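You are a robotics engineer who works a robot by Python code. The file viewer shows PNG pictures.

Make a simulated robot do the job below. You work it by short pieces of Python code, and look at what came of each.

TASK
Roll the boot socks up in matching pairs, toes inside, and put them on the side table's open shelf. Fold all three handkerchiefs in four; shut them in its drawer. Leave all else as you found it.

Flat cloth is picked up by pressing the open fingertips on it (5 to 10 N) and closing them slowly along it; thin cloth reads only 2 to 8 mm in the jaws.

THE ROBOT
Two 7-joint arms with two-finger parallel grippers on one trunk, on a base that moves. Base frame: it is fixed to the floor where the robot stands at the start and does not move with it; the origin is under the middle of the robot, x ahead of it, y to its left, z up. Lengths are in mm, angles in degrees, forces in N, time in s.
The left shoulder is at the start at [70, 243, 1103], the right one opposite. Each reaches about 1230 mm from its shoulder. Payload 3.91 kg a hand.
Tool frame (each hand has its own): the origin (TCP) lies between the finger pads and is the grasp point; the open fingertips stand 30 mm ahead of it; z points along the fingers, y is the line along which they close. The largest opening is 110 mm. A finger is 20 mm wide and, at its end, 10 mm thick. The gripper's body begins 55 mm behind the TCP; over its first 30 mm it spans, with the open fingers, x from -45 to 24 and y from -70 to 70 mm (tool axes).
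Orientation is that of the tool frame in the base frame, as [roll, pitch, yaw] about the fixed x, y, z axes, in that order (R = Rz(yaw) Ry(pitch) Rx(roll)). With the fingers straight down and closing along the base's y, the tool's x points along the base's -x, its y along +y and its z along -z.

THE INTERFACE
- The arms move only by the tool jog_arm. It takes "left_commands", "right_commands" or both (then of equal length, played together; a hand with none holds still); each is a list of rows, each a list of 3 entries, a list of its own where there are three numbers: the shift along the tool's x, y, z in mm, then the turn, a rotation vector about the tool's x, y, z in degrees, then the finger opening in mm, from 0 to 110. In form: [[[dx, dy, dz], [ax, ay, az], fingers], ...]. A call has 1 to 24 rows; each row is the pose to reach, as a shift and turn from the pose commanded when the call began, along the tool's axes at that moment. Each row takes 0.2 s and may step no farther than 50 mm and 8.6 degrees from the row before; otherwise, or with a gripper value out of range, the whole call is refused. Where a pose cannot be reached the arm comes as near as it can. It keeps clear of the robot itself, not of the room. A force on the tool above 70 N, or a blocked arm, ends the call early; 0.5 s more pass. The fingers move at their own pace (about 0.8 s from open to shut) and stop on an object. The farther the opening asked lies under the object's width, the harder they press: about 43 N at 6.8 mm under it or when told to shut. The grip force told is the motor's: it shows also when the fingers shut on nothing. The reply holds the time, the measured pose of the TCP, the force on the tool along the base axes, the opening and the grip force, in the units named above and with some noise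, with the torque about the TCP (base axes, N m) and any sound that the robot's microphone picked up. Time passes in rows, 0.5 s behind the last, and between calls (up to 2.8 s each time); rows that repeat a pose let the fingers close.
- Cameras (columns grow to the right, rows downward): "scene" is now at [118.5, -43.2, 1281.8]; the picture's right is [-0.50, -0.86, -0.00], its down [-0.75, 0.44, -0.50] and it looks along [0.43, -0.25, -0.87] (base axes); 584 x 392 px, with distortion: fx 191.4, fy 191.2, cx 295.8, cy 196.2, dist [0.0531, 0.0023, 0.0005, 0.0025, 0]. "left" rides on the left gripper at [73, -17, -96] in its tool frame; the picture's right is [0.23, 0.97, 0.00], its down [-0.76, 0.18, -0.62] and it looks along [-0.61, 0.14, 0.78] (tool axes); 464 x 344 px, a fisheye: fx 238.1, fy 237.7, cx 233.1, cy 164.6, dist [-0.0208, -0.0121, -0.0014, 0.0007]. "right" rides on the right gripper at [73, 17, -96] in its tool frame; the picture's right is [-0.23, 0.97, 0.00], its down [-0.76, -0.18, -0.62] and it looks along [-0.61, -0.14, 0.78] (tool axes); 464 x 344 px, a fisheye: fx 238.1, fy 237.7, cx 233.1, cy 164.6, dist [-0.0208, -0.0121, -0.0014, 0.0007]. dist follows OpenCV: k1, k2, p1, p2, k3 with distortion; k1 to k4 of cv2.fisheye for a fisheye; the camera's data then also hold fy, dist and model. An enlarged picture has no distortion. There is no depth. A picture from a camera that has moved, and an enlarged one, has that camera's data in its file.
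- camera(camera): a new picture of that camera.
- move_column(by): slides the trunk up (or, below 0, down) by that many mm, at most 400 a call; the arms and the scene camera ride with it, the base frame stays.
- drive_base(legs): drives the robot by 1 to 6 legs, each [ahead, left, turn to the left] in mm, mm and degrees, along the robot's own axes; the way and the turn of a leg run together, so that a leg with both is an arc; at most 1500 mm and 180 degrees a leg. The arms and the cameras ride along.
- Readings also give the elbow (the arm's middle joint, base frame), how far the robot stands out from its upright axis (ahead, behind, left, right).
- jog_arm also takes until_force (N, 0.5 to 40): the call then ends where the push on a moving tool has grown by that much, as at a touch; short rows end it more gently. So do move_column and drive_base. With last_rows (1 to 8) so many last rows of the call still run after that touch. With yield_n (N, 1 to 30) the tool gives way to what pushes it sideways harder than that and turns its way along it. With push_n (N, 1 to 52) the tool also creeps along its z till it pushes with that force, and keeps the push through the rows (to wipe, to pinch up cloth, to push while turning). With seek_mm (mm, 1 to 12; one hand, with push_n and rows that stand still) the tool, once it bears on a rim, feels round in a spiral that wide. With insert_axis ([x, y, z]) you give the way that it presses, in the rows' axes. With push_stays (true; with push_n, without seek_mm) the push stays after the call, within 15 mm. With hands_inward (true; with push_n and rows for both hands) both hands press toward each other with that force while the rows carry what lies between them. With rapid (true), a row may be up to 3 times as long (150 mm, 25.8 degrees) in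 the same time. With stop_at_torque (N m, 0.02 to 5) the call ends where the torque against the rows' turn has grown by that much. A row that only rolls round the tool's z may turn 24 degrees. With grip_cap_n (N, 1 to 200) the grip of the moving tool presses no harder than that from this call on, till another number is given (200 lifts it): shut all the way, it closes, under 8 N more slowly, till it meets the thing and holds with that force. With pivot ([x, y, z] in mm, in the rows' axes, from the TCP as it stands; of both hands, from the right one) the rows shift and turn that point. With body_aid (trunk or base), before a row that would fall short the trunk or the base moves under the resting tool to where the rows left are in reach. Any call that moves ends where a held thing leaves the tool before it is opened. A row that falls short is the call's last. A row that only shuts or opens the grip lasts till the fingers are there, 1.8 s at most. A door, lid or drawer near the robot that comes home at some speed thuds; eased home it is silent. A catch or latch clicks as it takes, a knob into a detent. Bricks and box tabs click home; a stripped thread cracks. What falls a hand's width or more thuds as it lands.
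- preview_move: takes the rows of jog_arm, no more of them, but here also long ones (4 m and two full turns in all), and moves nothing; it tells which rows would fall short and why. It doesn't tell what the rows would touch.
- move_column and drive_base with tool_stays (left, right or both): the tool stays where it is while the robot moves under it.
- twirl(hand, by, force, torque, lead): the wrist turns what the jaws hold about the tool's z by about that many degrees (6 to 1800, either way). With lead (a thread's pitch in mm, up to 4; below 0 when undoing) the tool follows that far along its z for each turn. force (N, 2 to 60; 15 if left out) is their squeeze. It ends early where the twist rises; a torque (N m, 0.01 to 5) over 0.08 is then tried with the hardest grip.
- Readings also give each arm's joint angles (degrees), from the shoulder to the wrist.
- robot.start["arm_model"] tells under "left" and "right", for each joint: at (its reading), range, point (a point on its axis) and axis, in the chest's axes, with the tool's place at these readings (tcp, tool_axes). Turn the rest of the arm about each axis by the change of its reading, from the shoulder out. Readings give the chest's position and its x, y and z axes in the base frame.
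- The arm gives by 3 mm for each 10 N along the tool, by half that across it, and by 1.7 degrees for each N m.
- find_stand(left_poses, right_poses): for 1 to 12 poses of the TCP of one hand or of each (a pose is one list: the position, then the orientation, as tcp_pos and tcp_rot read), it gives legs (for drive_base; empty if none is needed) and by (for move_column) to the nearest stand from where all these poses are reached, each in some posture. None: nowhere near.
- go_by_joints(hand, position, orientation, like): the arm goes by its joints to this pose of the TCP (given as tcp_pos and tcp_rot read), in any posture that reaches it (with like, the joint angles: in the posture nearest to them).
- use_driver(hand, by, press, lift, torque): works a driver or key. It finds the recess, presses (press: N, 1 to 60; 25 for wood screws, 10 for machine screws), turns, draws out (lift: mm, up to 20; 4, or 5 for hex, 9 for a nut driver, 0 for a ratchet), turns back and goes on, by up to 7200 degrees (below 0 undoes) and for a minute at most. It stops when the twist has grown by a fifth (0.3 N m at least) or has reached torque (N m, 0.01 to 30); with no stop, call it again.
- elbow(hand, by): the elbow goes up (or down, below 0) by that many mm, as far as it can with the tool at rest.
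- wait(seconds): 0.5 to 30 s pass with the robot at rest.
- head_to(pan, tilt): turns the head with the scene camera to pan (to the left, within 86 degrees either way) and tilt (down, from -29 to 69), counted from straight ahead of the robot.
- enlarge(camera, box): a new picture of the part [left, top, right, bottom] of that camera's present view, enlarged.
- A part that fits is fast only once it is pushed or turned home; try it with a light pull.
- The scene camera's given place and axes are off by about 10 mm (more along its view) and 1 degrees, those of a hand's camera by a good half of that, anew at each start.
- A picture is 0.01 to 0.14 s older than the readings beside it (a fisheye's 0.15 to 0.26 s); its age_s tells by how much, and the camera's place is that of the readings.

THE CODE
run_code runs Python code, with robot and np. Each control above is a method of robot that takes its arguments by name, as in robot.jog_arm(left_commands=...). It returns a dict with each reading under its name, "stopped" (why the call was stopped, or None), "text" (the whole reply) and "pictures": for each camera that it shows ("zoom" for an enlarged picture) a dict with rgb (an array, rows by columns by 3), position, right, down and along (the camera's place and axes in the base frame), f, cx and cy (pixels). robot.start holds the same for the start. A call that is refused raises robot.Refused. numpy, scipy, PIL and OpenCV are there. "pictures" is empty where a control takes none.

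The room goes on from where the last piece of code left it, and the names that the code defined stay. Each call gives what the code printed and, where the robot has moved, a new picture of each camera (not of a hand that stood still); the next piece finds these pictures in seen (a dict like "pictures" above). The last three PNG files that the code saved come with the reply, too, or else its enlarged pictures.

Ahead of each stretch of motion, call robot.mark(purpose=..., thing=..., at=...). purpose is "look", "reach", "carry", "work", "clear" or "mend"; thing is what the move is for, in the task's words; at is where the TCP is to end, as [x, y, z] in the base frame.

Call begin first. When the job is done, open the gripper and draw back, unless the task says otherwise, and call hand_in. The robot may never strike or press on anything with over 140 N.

Request:
begin()

```text
The code runs in /workdir/runs/start0.
t: 0.0
left_tcp_pos: [442.0, -34.9, 545.4]
left_tcp_rot: [180.0, -0.1, -179.9]
left_force: [0.0, 0.0, 0.0]
left_moment: [0.0, 0.0, 0.0]
left_finger_gap: 110.0
left_gripper_force: 0.0
left_joint angles: [-9.5, -5.9, -29.7, 119.7, -10.5, -113.8, 24.5]
left_elbow: [14.0, 169.0, 569.0]
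right_tcp_pos: [373.2, -394.3, 555.9]
right_tcp_rot: [-179.9, -0.1, -180.0]
right_force: [0.0, 0.0, 0.0]
right_moment: [0.0, 0.0, 0.0]
right_finger_gap: 110.0
right_gripper_force: 0.0
right_joint angles: [-14.5, 70.1, -27.7, 132.6, 45.1, -75.6, 51.2]
right_elbow: [51.0, -745.0, 900.0]
trunk travel left (down, up): [-548.0, 392.0]
robot x, y, heading: [-1.6, 2.6, 0.0]
stands out: [510.0, 270.0, 310.0, 840.0]
chest position: [3.6, -4.9, 1101.9]
chest axes: [[1.0, 0.0, -0.0033], [0.0, 1.0, 0.0044], [0.0033, -0.0044, 1.0]]
head pan, tilt: [-30.3, 59.8]
at 0 s; pictures: scene, right, left
```

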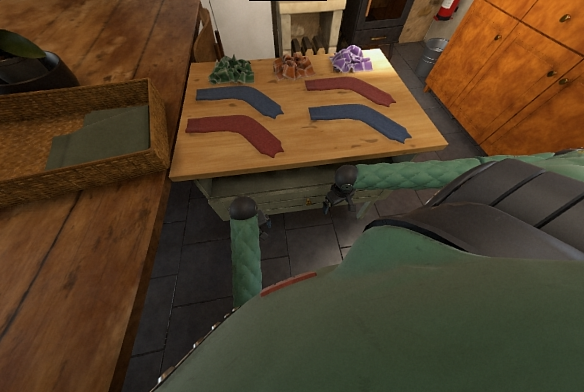

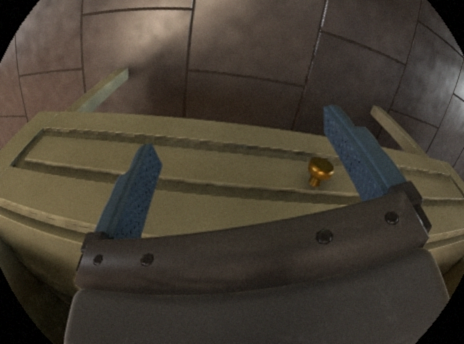

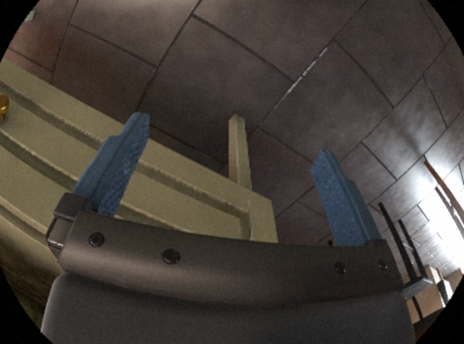

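```python
import cv2, os
from PIL import Image
print(robot.start.keys())
for k,v in robot.start.items():
    if k not in('pictures','text'): print(k,v)
for k,v in robot.start['pictures'].items():
    print(k,{a:b for a,b in v.items() if a!='rgb'})
r=robot.enlarge(camera='scene',box=[160,30,460,240])
print({a:b for a,b in r['pictures']['zoom'].items() if a!='rgb'}, r['pictures']['zoom']['rgb'].shape)
r=robot.enlarge(camera='scene',box=[200,35,390,100])
r=robot.enlarge(camera='scene',box=[180,140,440,240])
print(r['text'])
```

```text
dict_keys(['stopped', 'text', 't', 'left_tcp_pos', 'left_tcp_rot', 'left_force', 'left_moment', 'left_finger_gap', 'left_gripper_force', 'left_joint angles', 'left_elbow', 'right_tcp_pos', 'right_tcp_rot', 'right_force', 'right_moment', 'right_finger_gap', 'right_gripper_force', 'right_joint angles', 'right_elbow', 'trunk travel left (down, up)', 'robot x, y, heading', 'stands out', 'chest position', 'chest axes', 'head pan, tilt', 'pictures', 'arm_model'])
stopped None
t 0.0
left_tcp_pos [442.0, -34.9, 545.4]
left_tcp_rot [180.0, -0.1, -179.9]
left_force [0.0, 0.0, 0.0]
left_moment [0.0, 0.0, 0.0]
left_finger_gap 110.0
left_gripper_force 0.0
left_joint angles [-9.5, -5.9, -29.7, 119.7, -10.5, -113.8, 24.5]
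left_elbow [14.0, 169.0, 569.0]
right_tcp_pos [373.2, -394.3, 555.9]
right_tcp_rot [-179.9, -0.1, -180.0]
right_force [0.0, 0.0, 0.0]
right_moment [0.0, 0.0, 0.0]
right_finger_gap 110.0
right_gripper_force 0.0
right_joint angles [-14.5, 70.1, -27.7, 132.6, 45.1, -75.6, 51.2]
right_elbow [51.0, -745.0, 900.0]
trunk travel left (down, up) [-548.0, 392.0]
robot x, y, heading [-1.6, 2.6, 0.0]
stands out [510.0, 270.0, 310.0, 840.0]
chest position [3.6, -4.9, 1101.9]
chest axes [[1.0, 0.0, -0.0033], [0.0, 1.0, 0.0044], [0.0033, -0.0044, 1.0]]
head pan, tilt [-30.3, 59.8]
arm_model {'left': {'at': [-9.47, -5.88, -29.67, 119.71, -10.47, -113.76, 24.51], 'range': [[-66.0, 170.0], [-23.0, 147.0], [-147.0, 147.0], [2.0, 144.0], [-164.0, 164.0], [-115.0, 115.0], [-172.0, 172.0]], 'point': [[66.4, 160.7, 0.2], [66.4, 247.4, -0.2], [40.3, 230.0, -159.4], [11.7, 171.3, -534.1], [155.3, 98.9, -501.9], [437.5, -28.4, -362.7], [437.8, -28.9, -417.7]], 'axis': [[0.0, -1.0, 0.0044], [0.9869, -0.0007, -0.1613], [0.1605, 0.1068, 0.9813], [-0.4742, -0.8636, 0.1715], [-0.8314, 0.3751, -0.4099], [-0.4137, -0.9104, 0.0059], [-0.0045, 0.0086, 1.0]], 'slides': [False, False, False, False, False, False, False], 'tcp': [438.4, -30.1, -552.7], 'tool_axes': [[-1.0, -0.0013, -0.0045], [-0.0013, 1.0, -0.0086], [0.0045, -0.0086, -1.0]]}, 'right': {'at': [-14.54, 70.09, -27.74, 132.64, 45.07, -75.65, 51.2], 'range': [[-66.0, 170.0], [-23.0, 147.0], [-147.0, 147.0], [2.0, 144.0], [-164.0, 164.0], [-115.0, 115.0], [-172.0, 172.0]], 'point': [[66.4, -151.0, 1.6], [66.4, -237.6, 2.0], [52.7, -390.4, -50.9], [48.5, -741.1, -198.1], [162.2, -642.7, -263.6], [368.7, -387.3, -349.5], [368.9, -387.9, -404.5]], 'axis': [[0.0, -1.0, 0.0044], [-0.9688, 0.0011, 0.2478], [-0.0844, -0.9417, -0.3258], [0.6571, -0.2984, 0.6922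], [0.6082, 0.7524, -0.253], [0.7794, -0.6265, 0.0104], [0.0047, -0.0106, -0.9999]], 'slides': [False, False, False, False, False, False, False], 'tcp': [369.6, -389.3, -539.5], 'tool_axes': [[-1.0, -0.0001, -0.0047], [-0.0001, 0.9999, -0.0106], [0.0047, -0.0106, -0.9999]]}}
scene {'position': array([ 118.5,  -43.2, 1281.8]), 'right': array([-0.5038, -0.8638, -0.0022]), 'down': array([-0.7485,  0.4378, -0.498 ]), 'along': array([ 0.4312, -0.2493, -0.8672]), 'f': 191.4, 'cx': 295.8, 'cy': 196.2, 'fy': 191.2, 'dist': array([0.0531, 0.0023, 0.0005, 0.0025, 0.    ]), 'model': 'radial', 'age_s': 0.016}
right {'position': array([ 300.9, -377.6,  652.5]), 'right': array([ 2.280e-01,  9.737e-01, -4.000e-04]), 'down': array([ 0.7632, -0.1785,  0.6211]), 'along': array([ 0.6047, -0.1418, -0.7837]), 'f': 238.1, 'cx': 233.1, 'cy': 164.6, 'fy': 237.7, 'dist': array([-0.0208, -0.0121, -0.0014,  0.0007]), 'model': 'fisheye', 'age_s': 0.196}
left {'position': array([368.8, -52.1, 641.3]), 'right': array([-0.2277,  0.9737,  0.0027]), 'down': array([0.7632, 0.1769, 0.6215]), 'along': array([ 0.6046,  0.1436, -0.7835]), 'f': 238.1, 'cx': 233.1, 'cy': 164.6, 'fy': 237.7, 'dist': array([-0.0208, -0.0121, -0.0014,  0.0007]), 'model': 'fisheye', 'age_s': 0.227}
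{'position': array([ 118.5,  -43.2, 1281.8]), 'right': array([-0.5038, -0.8638, -0.0022]), 'down': array([-0.7485,  0.4378, -0.498 ]), 'along': array([ 0.4312, -0.2493, -0.8672]), 'f': 367.4, 'cx': 268.6, 'cy': 307.6, 'age_s': 0.016} (391, 584, 3)
2.30 times; it has an f, cx and cy of its own
at 0 s; pictures: 002_zoom.png, 003_zoom.png, 004_zoom.png
```

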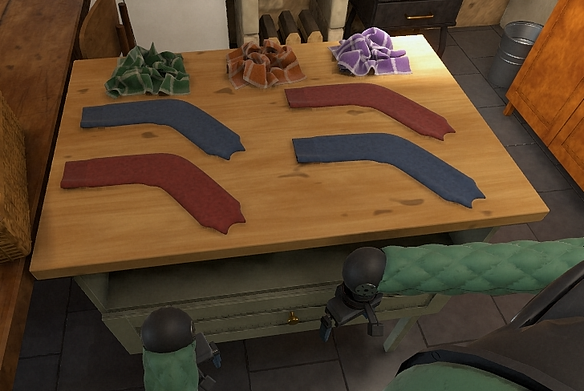

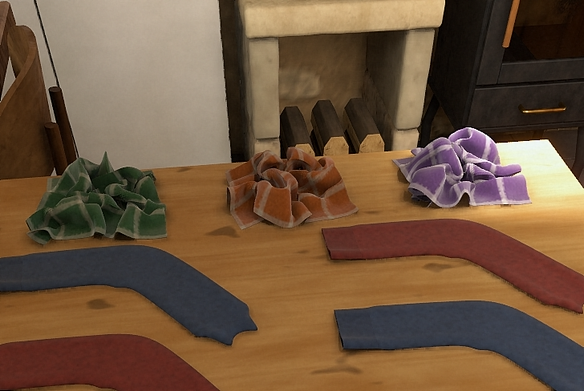

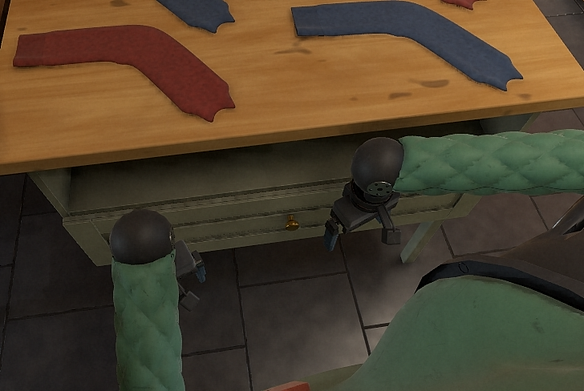

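```python
from scipy.spatial.transform import Rotation as Rot
np.set_printoptions(precision=1,suppress=True)
def ray(p,uv):
    u,v=uv
    fx=p['f'];fy=p.get('fy',fx)
    K=np.array([[fx,0,p['cx']],[0,fy,p['cy']],[0,0,1.]])
    pt=np.array([[[u,v]]],float)
    if p.get('model')=='fisheye':
        x,y=(u-p['cx'])/fx,(v-p['cy'])/fy
        rd=np.hypot(x,y); th=rd; k=p['dist']
        for i in range(20):
            th=rd/(1+k[0]*th**2+k[1]*th**4+k[2]*th**6+k[3]*th**8)
        c=np.array([np.sin(th)*x/max(rd,1e-9),np.sin(th)*y/max(rd,1e-9),np.cos(th)])
    elif p.get('model')=='radial':
        q=cv2.undistortPoints(pt,K,np.array(p['dist']))[0,0]; c=np.array([q[0],q[1],1])
    else:
        c=np.array([(u-p['cx'])/fx,(v-p['cy'])/fy,1])
    d=c[0]*np.array(p['right'])+c[1]*np.array(p['down'])+c[2]*np.array(p['along'])
    return np.array(p['position'],float),d/np.linalg.norm(d)
def onz(p,uv,z):
    o,d=ray(p,uv); return o+d*(z-o[2])/d[2]
def proj(p,X):
    X=np.atleast_2d(np.array(X,float))-p['position']
    c=np.stack([X@np.array(p['right']),X@np.array(p['down']),X@np.array(p['along'])],-1)
    fx=p['f'];fy=p.get('fy',fx)
    if p.get('model')=='fisheye':
        r=np.hypot(c[:,0],c[:,1]);th=np.arctan2(r,c[:,2]);k=p['dist']
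        rd=th*(1+k[0]*th**2+k[1]*th**4+k[2]*th**6+k[3]*th**8)
        x=c[:,0]/np.maximum(r,1e-9)*rd;y=c[:,1]/np.maximum(r,1e-9)*rd
    else:
        x=c[:,0]/c[:,2];y=c[:,1]/c[:,2]
        if p.get('model')=='radial':
            k1,k2,p1,p2,k3=p['dist'];r2=x*x+y*y;s=1+k1*r2+k2*r2**2+k3*r2**3
            x,y=x*s+2*p1*x*y+p2*(r2+2*x*x),y*s+p1*(r2+2*y*y)+2*p2*x*y
    return np.stack([x*fx+p['cx'],y*fy+p['cy']],-1)
def tri(*pairs):
    A=np.zeros((3,3));b=np.zeros(3);rs=[ray(p,uv) for p,uv in pairs]
    for o,d in rs:
        M=np.eye(3)-np.outer(d,d);A+=M;b+=M@o
    X=np.linalg.solve(A,b)
    return X,[round(float(np.linalg.norm(np.cross(X-o,d))),1) for o,d in rs]
def save(p,name,s=2):
    im=Image.fromarray(p['rgb'] if isinstance(p,dict) else p); im.resize((int(im.width*s),int(im.height*s)),Image.LANCZOS).save(name)
P0=robot.start['pictures']
z3=r['pictures']['zoom']
print(tri((z3,(292,224)),(P0['right'],(321,166))))
print(tri((z3,(292,224)),(P0['right'],(321,166)),(P0['left'],(-3,106))))
# lower-left corner of the apron
print(tri((z3,(96,266)),(P0['left'],(271,200))))
for z in (720,750,780):
    print(z,[onz(P0['scene'],uv,z) for uv in [(169,177),(447,145),(380,48),(192,63)]])
save(P0['scene'],'a.png',2);save(P0['right'],'b.png',2);save(P0['left'],'c.png',2)
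```

```text
(array([ 469.9, -318. ,  459.2]), [3.5, 3.5])
(array([ 471.6, -318. ,  464.2]), [7.1, 3.0, 8.0])
(array([644.5,  85.4, 359.3]), [4.9, 4.9])
720 [array([691.4, 142.1, 720. ]), array([ 302.1, -815.7,  720. ]), array([  995.8, -1103.6,   720. ]), array([1386.6, -138.6,  720. ])]
750 [array([660.8, 132.3, 750. ]), array([ 292.3, -774.5,  750. ]), array([  949., -1047.,   750.]), array([1318.9, -133.5,  750. ])]
780 [array([630.2, 122.4, 780. ]), array([ 282.5, -733.2,  780. ]), array([ 902.1, -990.3,  780. ]), array([1251.2, -128.5,  780. ])]
at 0 s; pictures: a.png, b.png, c.png
```

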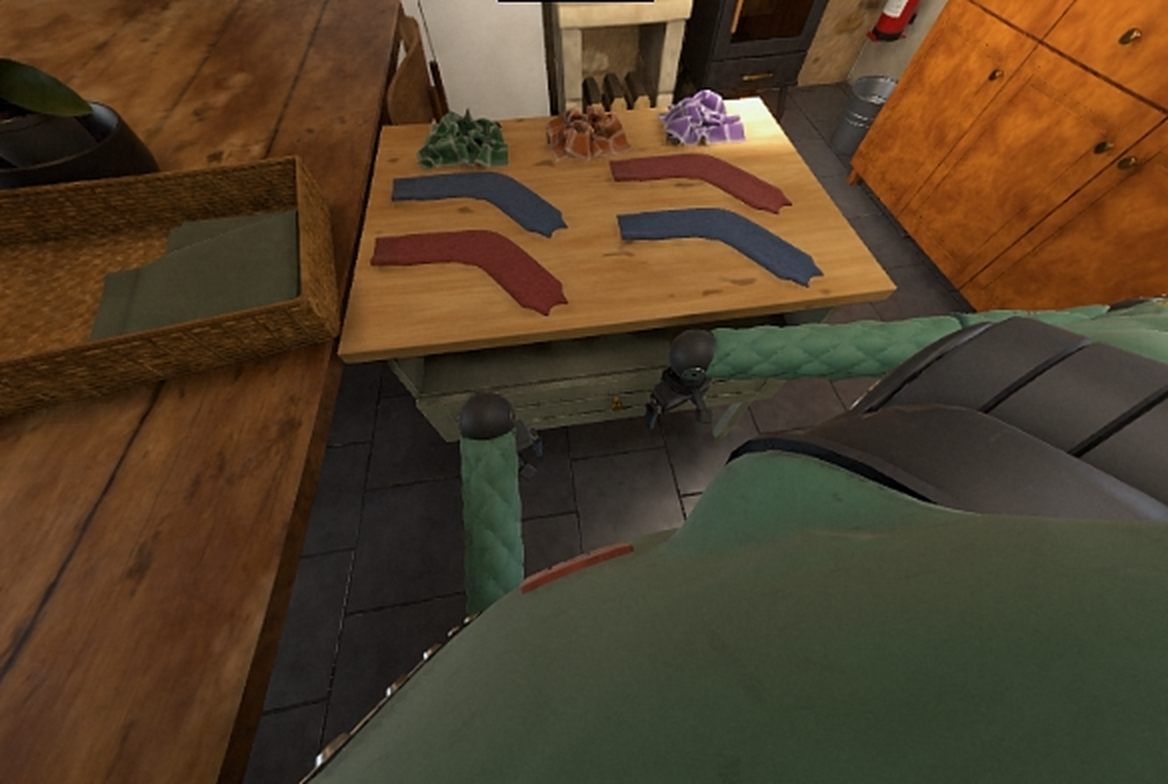

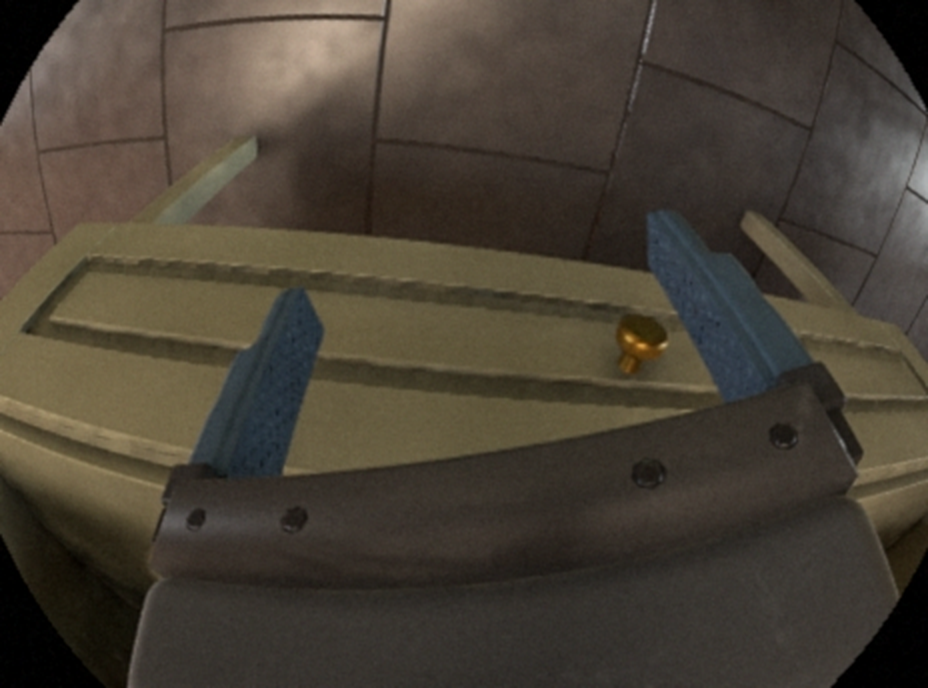

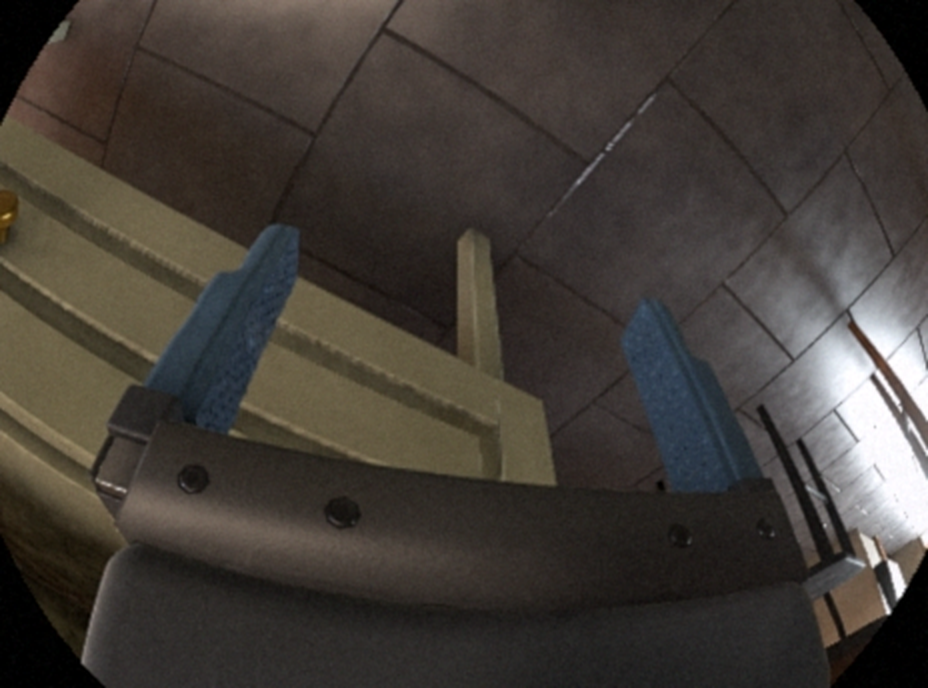

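```python
def zoom(cam,box): return robot.enlarge(camera=cam,box=box)['pictures']['zoom']
za=zoom('scene',[182,82,292,162])
zb=zoom('scene',[200,48,330,92])
zc=zoom('scene',[298,40,418,150])
print([m for m in dir(robot) if not m.startswith('_')])
```

```text
['Refused', 'start']
at 0 s; pictures: 005_zoom.png, 006_zoom.png, 007_zoom.png
```

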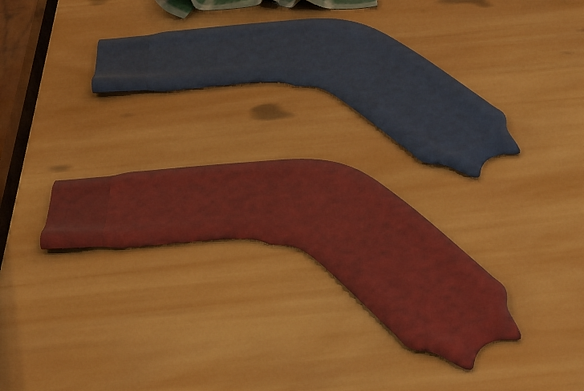

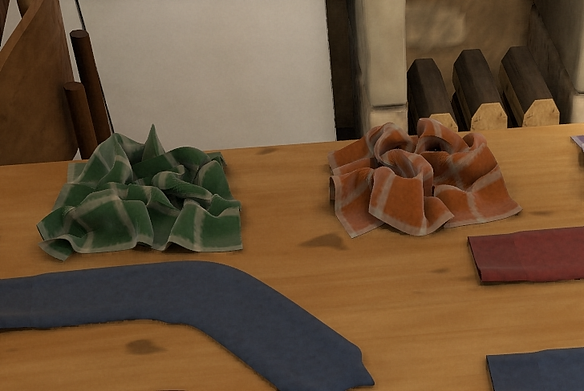

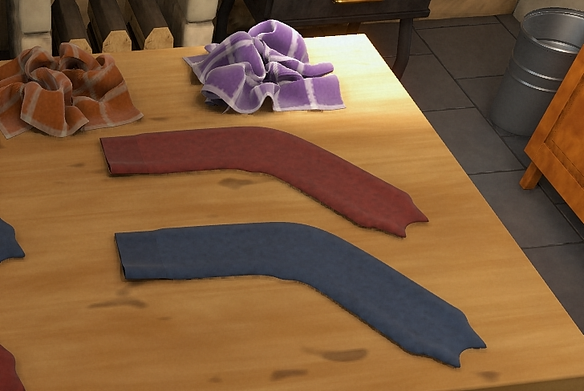

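```python
TH=np.radians(-22.1)
def setT(th):
    global TH,RT
    TH=th; RT=Rot.from_euler('z',th).as_matrix()
setT(TH)
def B(p): return RT@np.array(p,float)      # table axes -> base
def T(p): return RT.T@np.array(p,float)    # base -> table axes
def topmap(p,z,u0,u1,v0,v1,s=1.0,name=None,grid=50,pts=None):
    us=np.arange(u1,u0,-1/s);vs=np.arange(v1,v0,-1/s)
    U,V=np.meshgrid(us,vs,indexing='ij')
    X=np.stack([U,V,np.full_like(U,z)],-1).reshape(-1,3)@RT.T
    uv=proj(p,X).reshape(U.shape+(2,)).astype(np.float32)
    im=cv2.remap(np.ascontiguousarray(p['rgb']),uv[...,0],uv[...,1],cv2.INTER_CUBIC)
    if name:
        o=im.copy();g=im.copy()
        for u in np.arange(np.ceil(u0/grid)*grid,u1,grid):
            y=int((u1-u)*s);cv2.line(g,(0,y),(g.shape[1],y),(255,255,255),1)
        for v in np.arange(np.ceil(v0/grid)*grid,v1,grid):
            x=int((v1-v)*s);cv2.line(g,(x,0),(x,g.shape[0]),(255,255,255),1)
        o=cv2.addWeighted(o,0.8,g,0.2,0)
        for u in np.arange(np.ceil(u0/grid)*grid,u1,grid):
            cv2.putText(o,str(int(u)),(2,int((u1-u)*s)-2),0,0.38,(255,255,0),1)
        for v in np.arange(np.ceil(v0/grid)*grid,v1,grid):
            cv2.putText(o,str(int(v)),(int((v1-v)*s)+2,10),0,0.38,(255,255,0),1)
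        if pts is not None:
            for q in pts: cv2.drawMarker(o,(int((v1-q[1])*s),int((u1-q[0])*s)),(0,255,255),cv2.MARKER_CROSS,10,1)
        Image.fromarray(o).save(name)
    return im
zt=zoom('scene',[160,35,455,190])
topmap(zt,750,500,1330,-660,420,1.0,'a.png')
AM=robot.start['arm_model']
def fk(hand,q,allpts=False):
    m=AM[hand];R=np.eye(3);t=np.zeros(3);pts=[]
    for i in range(7):
        a=np.array(m['axis'][i]);a=a/np.linalg.norm(a);p=np.array(m['point'][i]);pts.append(R@p+t)
        Ri=Rot.from_rotvec(a*np.radians(q[i]-m['at'][i])).as_matrix()
        t=R@(p-Ri@p)+t;R=R@Ri
    P=R@np.array(m['tcp'])+t;RR=R@np.array(m['tool_axes']).T
    return (P,RR,np.array(pts)) if allpts else (P,RR)
for h in('left','right'):
    P,RR,pts=fk(h,np.zeros(7),True);print(h,P);print(np.round(RR,2).tolist());print(pts)
```

```text
left [   70.4   241.9 -1230.2]
[[-1.0, -0.0, 0.0], [-0.0, 1.0, -0.0], [-0.0, -0.0, -1.0]]
[[   66.4   160.7     0.2]
 [   66.4   247.4    -0.2]
 [   66.9   246.6  -162.5]
 [  105.2   245.   -540.9]
 [   68.6   244.3  -700.7]
 [   69.7   242.8 -1040.2]
 [   70.    242.6 -1095.2]]
right [   70.5  -242.9 -1228.1]
[[-1.0, -0.0, 0.0], [0.0, 1.0, -0.0], [-0.0, -0.0, -1.0]]
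[[   66.4  -151.      1.6]
 [   66.4  -237.6     2. ]
 [   66.9  -238.3  -160.3]
 [  105.3  -239.9  -538.7]
 [   68.7  -240.6  -698.6]
 [   69.8  -242.2 -1038.1]
 [   70.   -242.4 -1093.1]]
at 0 s; pictures: a.png
```

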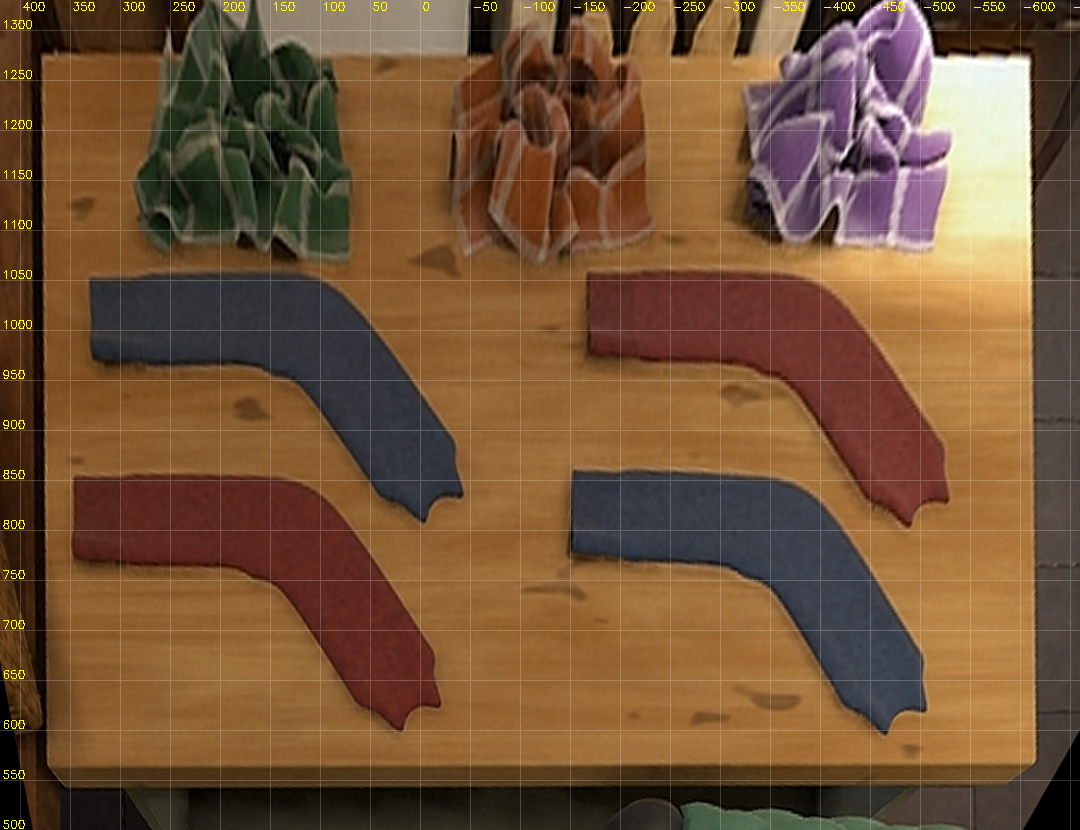

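```python
S=P0['scene']
print('cabinet',[T(onz(S,uv,0)) for uv in [(425,91),(484,155)]])
for z in (750,800,850): print('dining',z,[T(onz(S,uv,z)) for uv in [(168,175),(112,390),(200,3)]])
print('leg right',T(onz(P0['right'],(128,71),0)),T(onz(z3,(404,262),0)))
print('leg left',T(onz(P0['right'],(373,107),0)),T(onz(P0['left'],(236,116),0)))
zd=zoom('scene',[185,165,295,235]);ze=zoom('scene',[330,140,450,225])
# shelf front: plane u=const
def onu(p,uv,u):
    o,d=ray(p,uv);o=T(o);d=T(d);return o+d*(u-o[0])/d[0]
def onv(p,uv,v):
    o,d=ray(p,uv);o=T(o);d=T(d);return o+d*(v-o[1])/d[1]
print(T([469.9,-318,459.2]),T([644.5,85.4,359.3]))
for uv in [(96,266),(66,218),(72,212),(28,172),(292,224),(290,185)]: print(uv,onu(z3,uv,575))
```

```text
cabinet [array([ 1938. , -1636.1,     0. ]), array([ 1023.4, -1691.1,     0. ])]
dining 750 [array([571.4, 375.8, 750. ]), array([ 54.5, 373.9, 750. ]), array([2001.4,  389.4,  750. ])]
dining 800 [array([529.6, 340.9, 800. ]), array([ 61.3, 339.1, 800. ]), array([1825.1,  353.2,  800. ])]
dining 850 [array([487.7, 306. , 850. ]), array([ 68. , 304.4, 850. ]), array([1648.7,  317. ,  850. ])]
leg right [ 630.5 -518.6    0. ] [ 605.3 -508.7    0. ]
leg left [614.6 269.    0. ] [618.6 285.2   0. ]
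[ 555.  -117.8  459.2] [565.  321.6 359.3]
(96, 266) [575.  334.3 328.3]
(66, 218) [575.  316.1 555.2]
(72, 212) [575.  298.3 573.5]
(28, 172) [575.  317.4 706.7]
(292, 224) [ 575.  -123.6  413.1]
(290, 185) [ 575.  -110.7  575. ]
at 0 s; pictures: 009_zoom.png, 010_zoom.png
```

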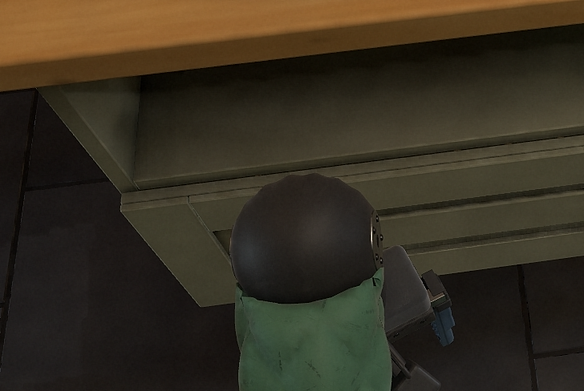

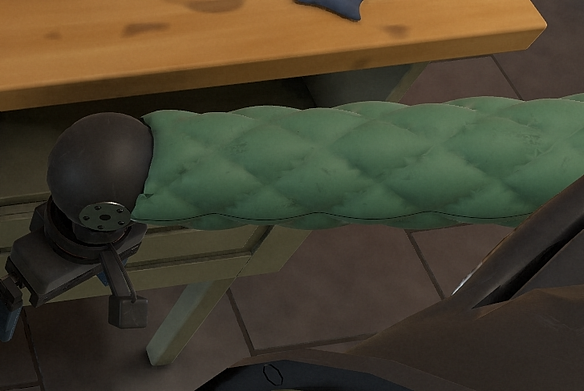

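```python
from scipy.spatial.transform import Slerp
ST=dict(robot.start)
def upd(r):
    global ST
    for k,v in r.items():
        if k!='pictures': ST[k]=v
    return r
def pose(h):
    return T(ST[h+'_tcp_pos']), RT.T@Rot.from_euler('xyz',ST[h+'_tcp_rot'],degrees=True).as_matrix()
def Rz(a): return Rot.from_euler('z',a,degrees=True).as_matrix()
def Rax(ax,a): ax=np.array(ax,float); return Rot.from_rotvec(ax/np.linalg.norm(ax)*np.radians(a)).as_matrix()
RD=np.diag([-1.,1,-1])
def down(yaw=0): return Rz(yaw)@RD
GAP={'left':110.,'right':110.}
def show(r=None,hs=('left','right')):
    if r is not None and r.get('stopped'): print('STOPPED:',r['stopped'])
    if r is not None:
        known=('t:','left_','right_','trunk travel','robot x','stands out','chest ','head pan')
        ex=[l for l in r['text'].split('\n') if not l.startswith(known) and 'pictures' not in l]
        if ex: print('  >>',' | '.join(ex))
    for h in hs:
        p,R=pose(h)
        print(h,'t',ST['t'],'p',p,'z',np.round(R[:,2],2).tolist(),'y',np.round(R[:,1],2).tolist(),'F',T(ST[h+'_force']),'gap',ST[h+'_finger_gap'],'gf',ST[h+'_gripper_force'],'q',np.round(ST[h+'_joint angles']).astype(int).tolist(),'elb',T(ST[h+'_elbow']).round())
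def dense(h,wps,n=400):
    p0,R0=pose(h);P=[p0];Rs=[R0];G=[GAP[h]]
    for w in wps:
        P.append(np.array(w[0],float) if w[0] is not None else P[-1]);Rs.append(w[1] if len(w)>1 and w[1] is not None else Rs[-1]);G.append(w[2] if len(w)>2 and w[2] is not None else G[-1])
    return np.array(P),Rs,np.array(G,float)
def plan(left=None,right=None,v=200,w=35,blend=0.12,n=None):
    """waypoints (pos,R,gap) in table axes; both lists of equal length. v mm/s, w deg/s peak"""
    D={h:dense(h,x) for h,x in(('left',left),('right',right)) if x is not None}
    m=len(next(iter(D.values()))[0]);dur=np.zeros(m-1)
    for P,Rs,G in D.values():
        for i in range(m-1):
            dur[i]=max(dur[i],np.linalg.norm(P[i+1]-P[i])/v,np.degrees(Rot.from_matrix(Rs[i].T@Rs[i+1]).magnitude())/w,abs(G[i+1]-G[i])/140,0.02)
    tt=np.r_[0,np.cumsum(dur)];tot=tt[-1]
    ramp=min(0.4,tot)
    N=n or max(2,int(np.ceil((tot+ramp)/0.2)))
    s=np.linspace(0,tot+ramp,N+1)[1:]
    ts=np.where(s<ramp,s*s/(2*ramp),np.where(s>tot,tot-(tot+ramp-s)**2/(2*ramp),s-ramp/2)).clip(0,tot)
    out={}
    for h,(P,Rs,G) in D.items():
        sl=Slerp(tt,Rot.from_matrix(np.array(Rs)));L=[]
        for t in ts:
            b=min(blend*2,t,tot-t);q=(t+np.linspace(-b,b,7)).clip(0,tot)
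            p=np.array([np.interp(q,tt,P[:,k]).mean() for k in range(3)])
            L.append((p,sl(q).mean().as_matrix(),float(np.interp(t,tt,G))))
        out[h]=L
    return out
def torows(ref,L):
    p0,R0=ref
    return [[(R0.T@(p-p0)).round(2).tolist(),np.degrees(Rot.from_matrix(R0.T@R).as_rotvec()).round(2).tolist(),round(float(np.clip(g,0,110)),1)] for p,R,g in L]
def play(pl,quiet=False,**kw):
    N=len(next(iter(pl.values())));k=int(np.ceil(N/24));sz=int(np.ceil(N/k))
    ref={h:pose(h) for h in pl}
    for i in range(0,N,sz):
        a={h+'_commands':torows(ref[h],L[i:i+sz]) for h,L in pl.items()}
        r=upd(robot.jog_arm(**a,**kw))
        for h,L in pl.items():
            last=L[i:i+sz][-1];ref[h]=(last[0],last[1]);GAP[h]=last[2]
        if r['stopped']: break
    if not quiet: show(r,tuple(pl))
    return r
def go(left=None,right=None,v=200,w=35,blend=0.12,n=None,quiet=False,**kw):
    return play(plan(left,right,v,w,blend,n),quiet,**kw)
def prev(left=None,right=None,v=240,w=40):
    pl=plan(left,right,v,w,n=24)
    print(robot.preview_move(**{h+'_commands':torows(pose(h),L) for h,L in pl.items()})['text'])
def mark(purpose,thing,at): robot.mark(purpose=purpose,thing=thing,at=B(at).round(1).tolist())
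def basepose():
    x,y,hd=ST['robot x, y, heading'];return T([x,y,0])[:2],hd-np.degrees(TH)
def drive_to(u,v,hd=0,**kw):
    (u0,v0),h0=basepose();dh=hd-h0
    d=Rz(-(h0+dh/2))@np.array([u-u0,v-v0,0]);a=np.radians(dh)/2
    if abs(a)>1e-6: d=d*a/np.sin(a)
    r=upd(robot.drive_base(legs=[[float(d[0]),float(d[1]),float(dh)]],**kw));print('base',basepose());return r
show()
pl_,Rl=pose('left');pr_,Rr=pose('right')
mark('reach','blue boot sock',pr_+[-90,0,380])
r=go(left=[(pl_+[-10,0,40],),(pl_+[-20,0,110],)],right=[(pr_+[-70,0,25],),(pr_+[-90,0,100],)])
r=upd(robot.move_column(by=290));show(r)
```

```text
left t 0.0 p [422.7 134.  545.4] z [-0.0, -0.0, -1.0] y [-0.38, 0.93, 0.0] F [0. 0. 0.] gap 110.0 gf 0.0 q [-10, -6, -30, 120, -10, -114, 24] elb [-51. 162. 569.]
right t 0.0 p [ 494.1 -224.9  555.9] z [-0.0, -0.0, -1.0] y [-0.38, 0.93, -0.0] F [0. 0. 0.] gap 110.0 gf 0.0 q [-14, 70, -28, 133, 45, -76, 51] elb [ 328. -671.  900.]
STOPPED: stopped in row 1 (left hand): the arm was blocked (upper arm on something outside); the commanded pose is now the measured one
  >> left joints allow a turn about the tool's z of: [300.0, -60.0] | right joints allow a turn about the tool's z of: [190.0, -230.0] | the left upper arm leant on something, up to 51 N | stops so far: 1 | stopped in row 1 (left hand): the arm was blocked (upper arm on something outside); the commanded pose is now the measured one
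left t 1.9 p [422.3 131.  545.2] z [-0.0, 0.0, -1.0] y [-0.38, 0.93, 0.0] F [ 0.1 -0.1  0. ] gap 110.0 gf 0.0 q [2, 10, -44, 120, 10, -114, 48] elb [ -6. 334. 567.]
right t 1.9 p [ 493.9 -225.   556.3] z [-0.0, -0.0, -1.0] y [-0.38, 0.93, -0.0] F [ 0.2  0.1 -0.1] gap 110.0 gf 0.1 q [-15, 70, -28, 133, 45, -76, 51] elb [ 328. -671.  901.]
STOPPED: the arm was blocked (left upper arm on something outside, left, 0.73 m up); the commanded pose is now the measured one
  >> the left upper arm leant on something, up to 85 N | hardest press of base, trunk or arm so far: 78 N | stops so far: 2 | stopped: the arm was blocked (left upper arm on something outside, left, 0.73 m up); the commanded pose is now the measured one
left t 3.6 p [422.1 129.1 551.1] z [-0.0, -0.0, -1.0] y [-0.38, 0.93, -0.0] F [ 0.  -0.1 -0.1] gap 110.0 gf 0.0 q [1, 8, -42, 120, 8, -115, 46] elb [-13. 313. 567.]
right t 3.6 p [ 493.6 -225.   560.6] z [-0.0, -0.0, -1.0] y [-0.38, 0.93, -0.0] F [ 0.1 -0.2  0.4] gap 110.0 gf 0.1 q [-15, 70, -28, 133, 45, -75, 51] elb [ 329. -672.  906.]
at 4 s; hardest press of base, trunk or arm so far: 78 N; pictures: scene, right, left
```

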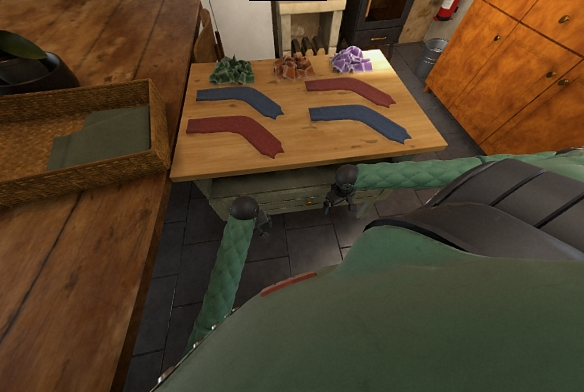

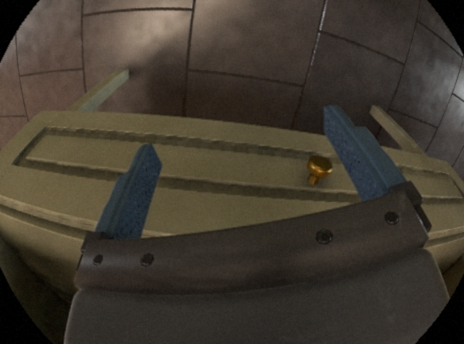

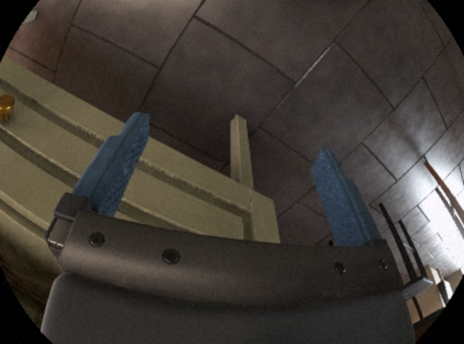

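```python
class Halt(Exception): pass
def chk(r):
    if r['stopped']: raise Halt(r['stopped'])
    return r
_go=go
def go(*a,ok=False,**k):
    r=_go(*a,**k)
    if r['stopped'] and not ok:
        if k.get('quiet'): show(r)
        raise Halt(r['stopped'])
    return r
mark('mend','left arm clear of the dining table',[440,-170,551])
r=drive_to(-5,-135,0);show(r)
```

```text
base (array([  -1.5, -141.4]), np.float64(0.3000000000000007))
  >> hardest press of base, trunk or arm so far: 78 N | stops so far: 2
left t 5.5 p [ 436.1 -177.2  551.1] z [-0.0, 0.0, -1.0] y [0.0, 1.0, 0.0] F [-0.1 -0.3 -0.2] gap 110.0 gf 0.1 q [1, 8, -42, 120, 8, -115, 46] elb [102. 157. 567.]
right t 5.5 p [ 369.1 -532.   560.5] z [-0.0, 0.0, -1.0] y [0.0, 1.0, 0.0] F [0.3 0.  0. ] gap 110.0 gf 0.1 q [-15, 70, -28, 133, 45, -75, 51] elb [  48. -884.  907.]
at 6 s; hardest press of base, trunk or arm so far: 78 N; pictures: scene, right, left
```

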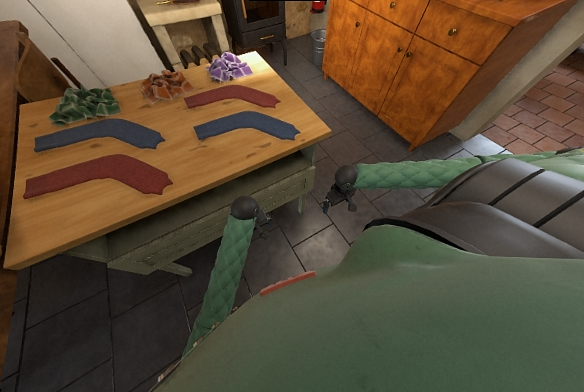

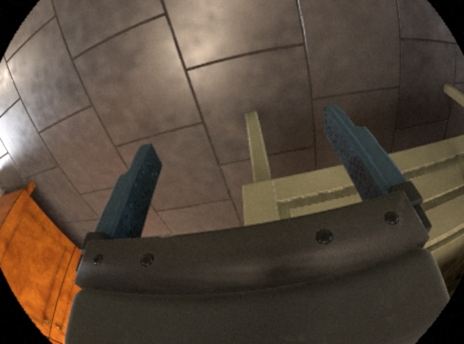

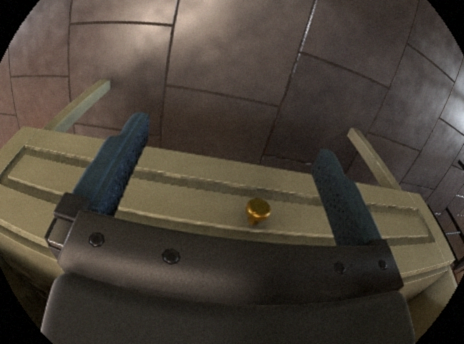

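```python
P1=dict(seen)
z1a=zoom('scene',[0,40,340,290])
z1b=zoom('scene',[60,140,330,290])
print('knob',tri((P1['left'],(259,209)),(P0['right'],(321,166)),(z3,(292,224))))
mark('reach','blue boot sock',[436,-177,860])
r=upd(robot.move_column(by=300));show(r);chk(r)
r=upd(robot.head_to(pan=0,tilt=50))
```

```text
knob (array([ 468.1, -318.2,  465.7]), [4.2, 3.0, 5.6])
  >> hardest press of base, trunk or arm so far: 78 N | stops so far: 2
left t 9.8 p [ 436.8 -175.8  850.3] z [-0.0, -0.0, -1.0] y [-0.0, 1.0, -0.0] F [ 0.1 -0.3  0. ] gap 110.0 gf 0.0 q [1, 8, -42, 120, 8, -115, 46] elb [102. 159. 867.]
right t 9.8 p [ 370.2 -531.6  859.8] z [-0.0, -0.0, -1.0] y [-0.0, 1.0, 0.0] F [ 0.2  0.3 -0.2] gap 110.0 gf 0.1 q [-15, 70, -28, 133, 45, -76, 51] elb [  49. -883. 1205.]
at 11 s; hardest press of base, trunk or arm so far: 78 N; pictures: scene, right, left, 016_zoom.png, 017_zoom.png
```

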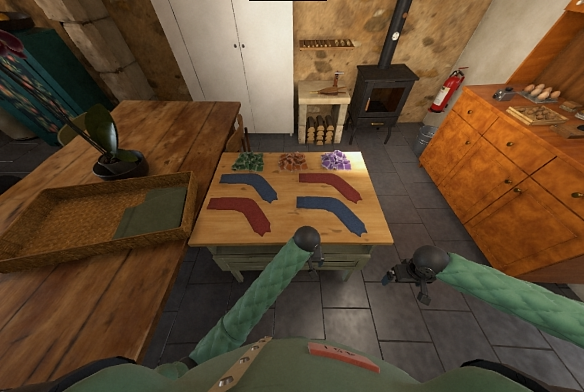

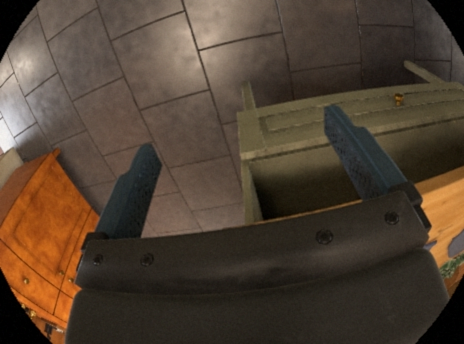

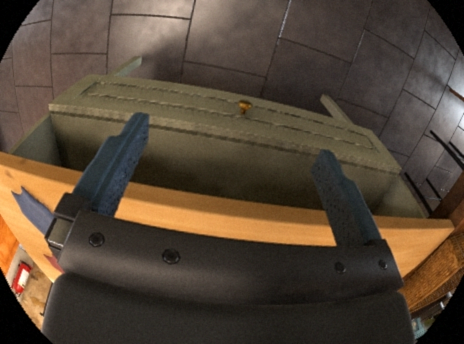

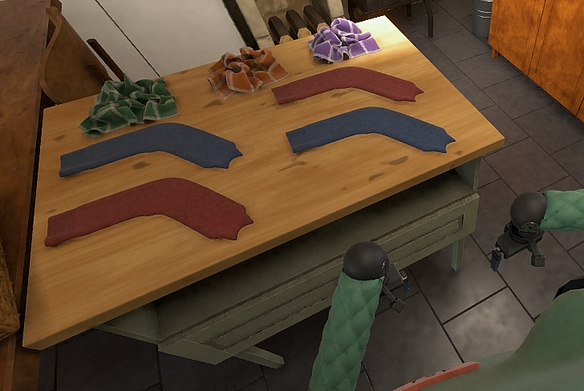

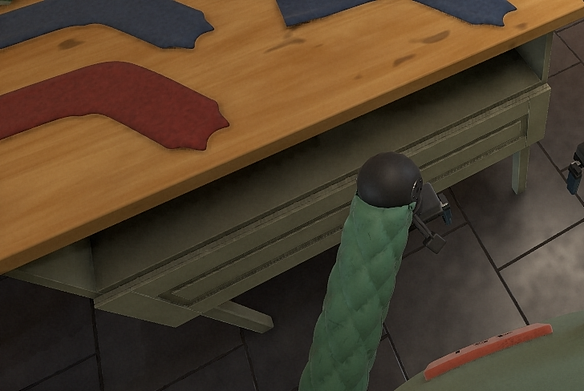

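```python
P2=dict(seen)
z2=zoom('scene',[180,135,405,285])
zl2=zoom('left',[0,60,464,300]); zr2=zoom('right',[220,60,464,260])
save(z2,'a.png',2)
m0=topmap(zt,750,500,1330,-660,420,1.0);m1=topmap(z1a,750,500,1330,-660,420,1.0);m2=topmap(z2,750,500,1330,-660,420,1.0,'b.png')
g=lambda m:cv2.cvtColor(m,cv2.COLOR_RGB2GRAY)
Image.fromarray(np.stack([g(m0),g(m1),g(m2)],-1)).save('c.png')
```

```text
at 11 s; hardest press of base, trunk or arm so far: 78 N; pictures: a.png, b.png, c.png
```

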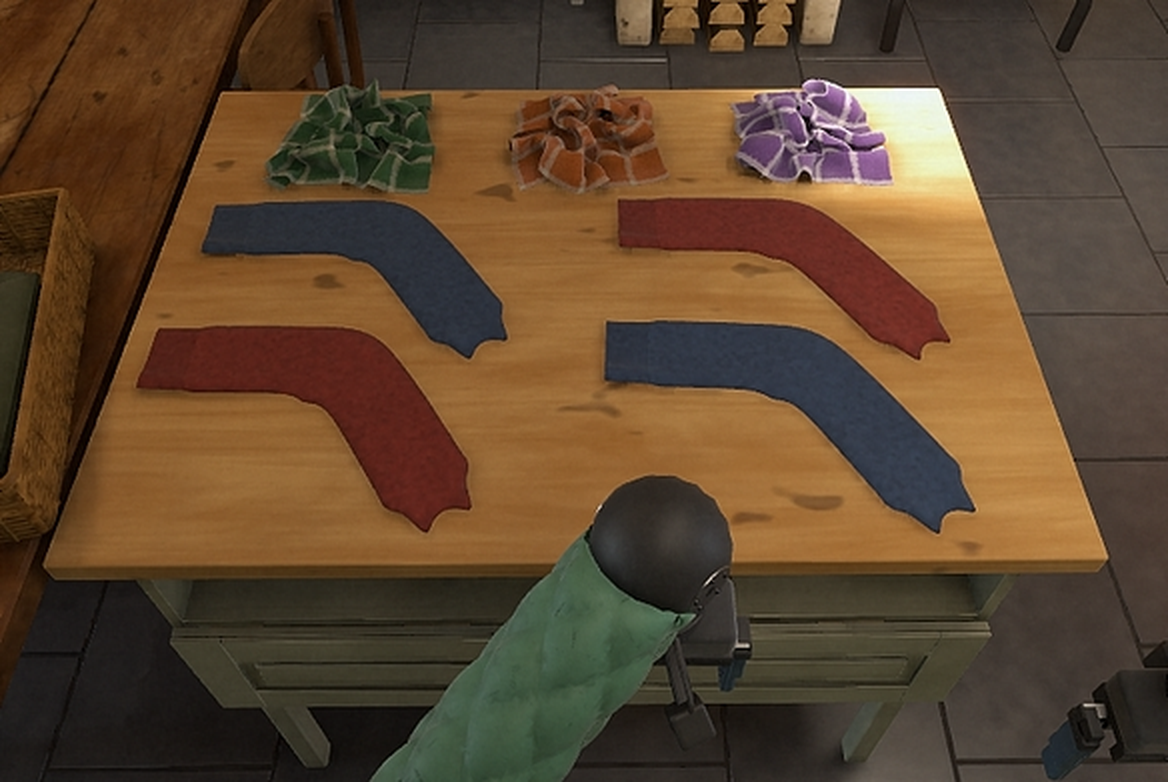

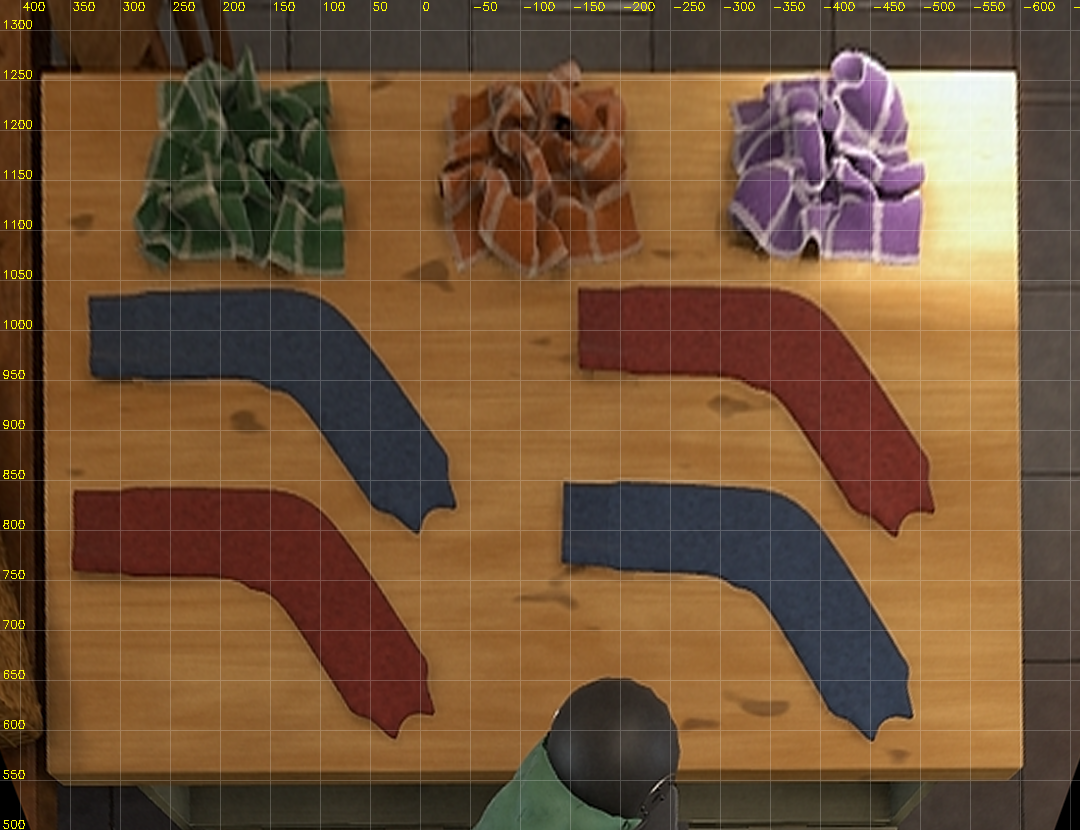

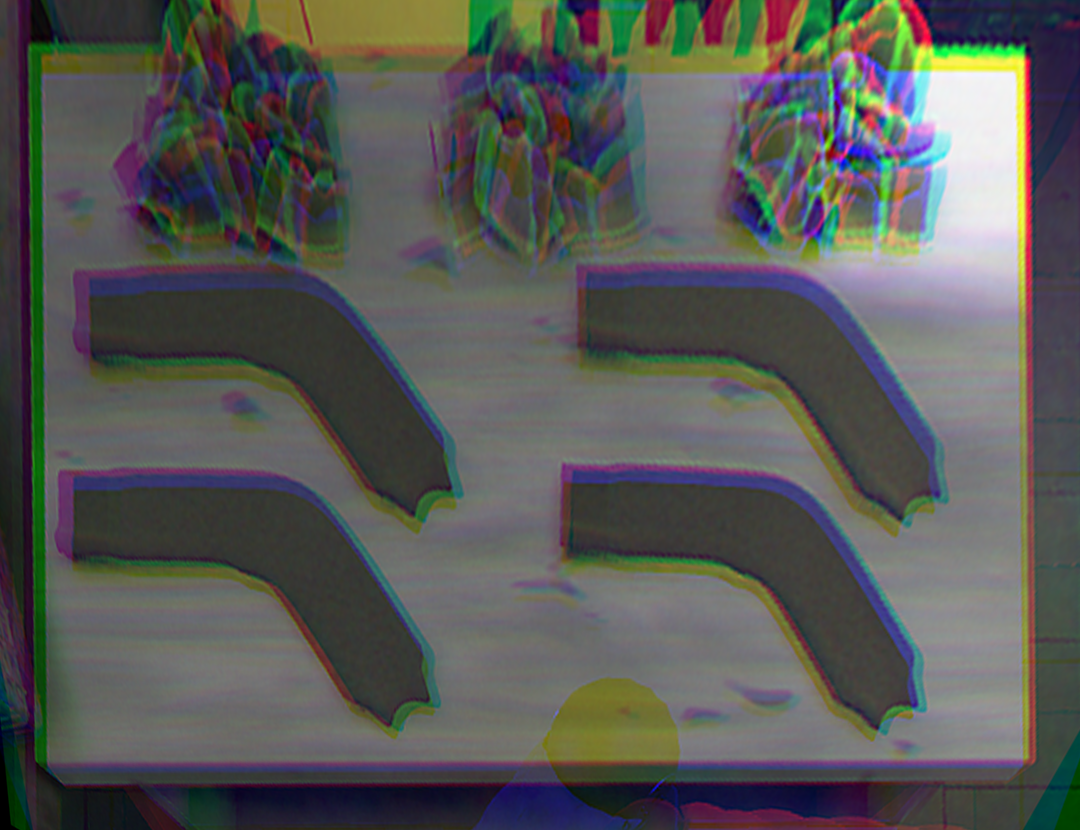

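```python
from scipy.optimize import least_squares
feat=[(82,220),(430,274),(246,421),(728,405),(548,598),(762,707),(898,755),(76,472),(380,85),(543,342),(47,772),(1023,767),(1016,72),(43,74)]
sockf=[(90,297),(418,530),(456,506),(579,289),(895,535),(934,511),(74,491),(395,737),(433,712),(564,483),(873,739),(913,716)]
def mp(xy): return B([1330-xy[1],420-xy[0],750])
def match(ma,mb,xy,hw=22,sr=32):
    pad=70;A=cv2.copyMakeBorder(g(ma),pad,pad,pad,pad,cv2.BORDER_REPLICATE);Bm=cv2.copyMakeBorder(g(mb),pad,pad,pad,pad,cv2.BORDER_REPLICATE)
    x,y=xy[0]+pad,xy[1]+pad
    res=cv2.matchTemplate(Bm[y-hw-sr:y+hw+sr+1,x-hw-sr:x+hw+sr+1],A[y-hw:y+hw+1,x-hw:x+hw+1],cv2.TM_CCOEFF_NORMED)
    _,mx,_,loc=cv2.minMaxLoc(res);return (xy[0]+loc[0]-sr,xy[1]+loc[1]-sr),mx
obs=[]
for i,xy in enumerate(feat+sockf):
    obs.append((i,z2,proj(z2,mp(xy))[0]))
    for m,zz in((m0,zt),(m1,z1a)):
        q,sc=match(m2,m,xy)
        if sc>0.75: obs.append((i,zz,proj(zz,mp(q))[0]))
def corr(p,x):
    M=np.array([p['right'],p['down'],p['along']]).T
    M2=M@Rot.from_rotvec(np.radians(x[:3])).as_matrix()
    q=dict(p);q['position']=np.array(p['position'])+M@x[3:6];q['right'],q['down'],q['along']=M2.T;return q
nf=len(feat+sockf)
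def res(x):
    out=[x[:3]/0.7,x[3:6]/np.array([7,7,12])]
    for i,p,uv in obs:
        X=np.r_[x[7+2*i:9+2*i],x[6]+(5 if i>=len(feat) else 0)]
        out.append((proj(corr(p,x),X)[0]-uv)/0.6)
    return np.concatenate(out)
x0=np.r_[np.zeros(6),750,np.array([mp(q)[:2] for q in feat+sockf]).ravel()]
s=least_squares(res,x0,loss='soft_l1');cov=np.linalg.inv(s.jac.T@s.jac)
print(len(obs),np.round(s.x[:7],2).tolist(),np.round(np.sqrt(np.diag(cov))[:7],2).tolist(),np.median(abs(s.fun)))
print([T(np.r_[s.x[7+2*i:9+2*i],0]) for i in range(10,14)])
CAL={'scene':s.x[:6].copy(),'left':np.zeros(6),'right':np.zeros(6)};ZT=s.x[6]
```

```text
76 [0.04, 0.19, -0.38, -2.12, -8.88, -1.89, 775.76] [0.12, 0.12, 0.17, 2.38, 2.85, 6.73, 8.7] 0.19272219475314029
[array([551.7, 357.3,   0. ]), array([ 563.2, -597.1,    0. ]), array([1246.6, -588.2,    0. ]), array([1233.3,  363.1,    0. ])]
at 11 s; hardest press of base, trunk or arm so far: 78 N; pictures: none, as the robot has not moved
```

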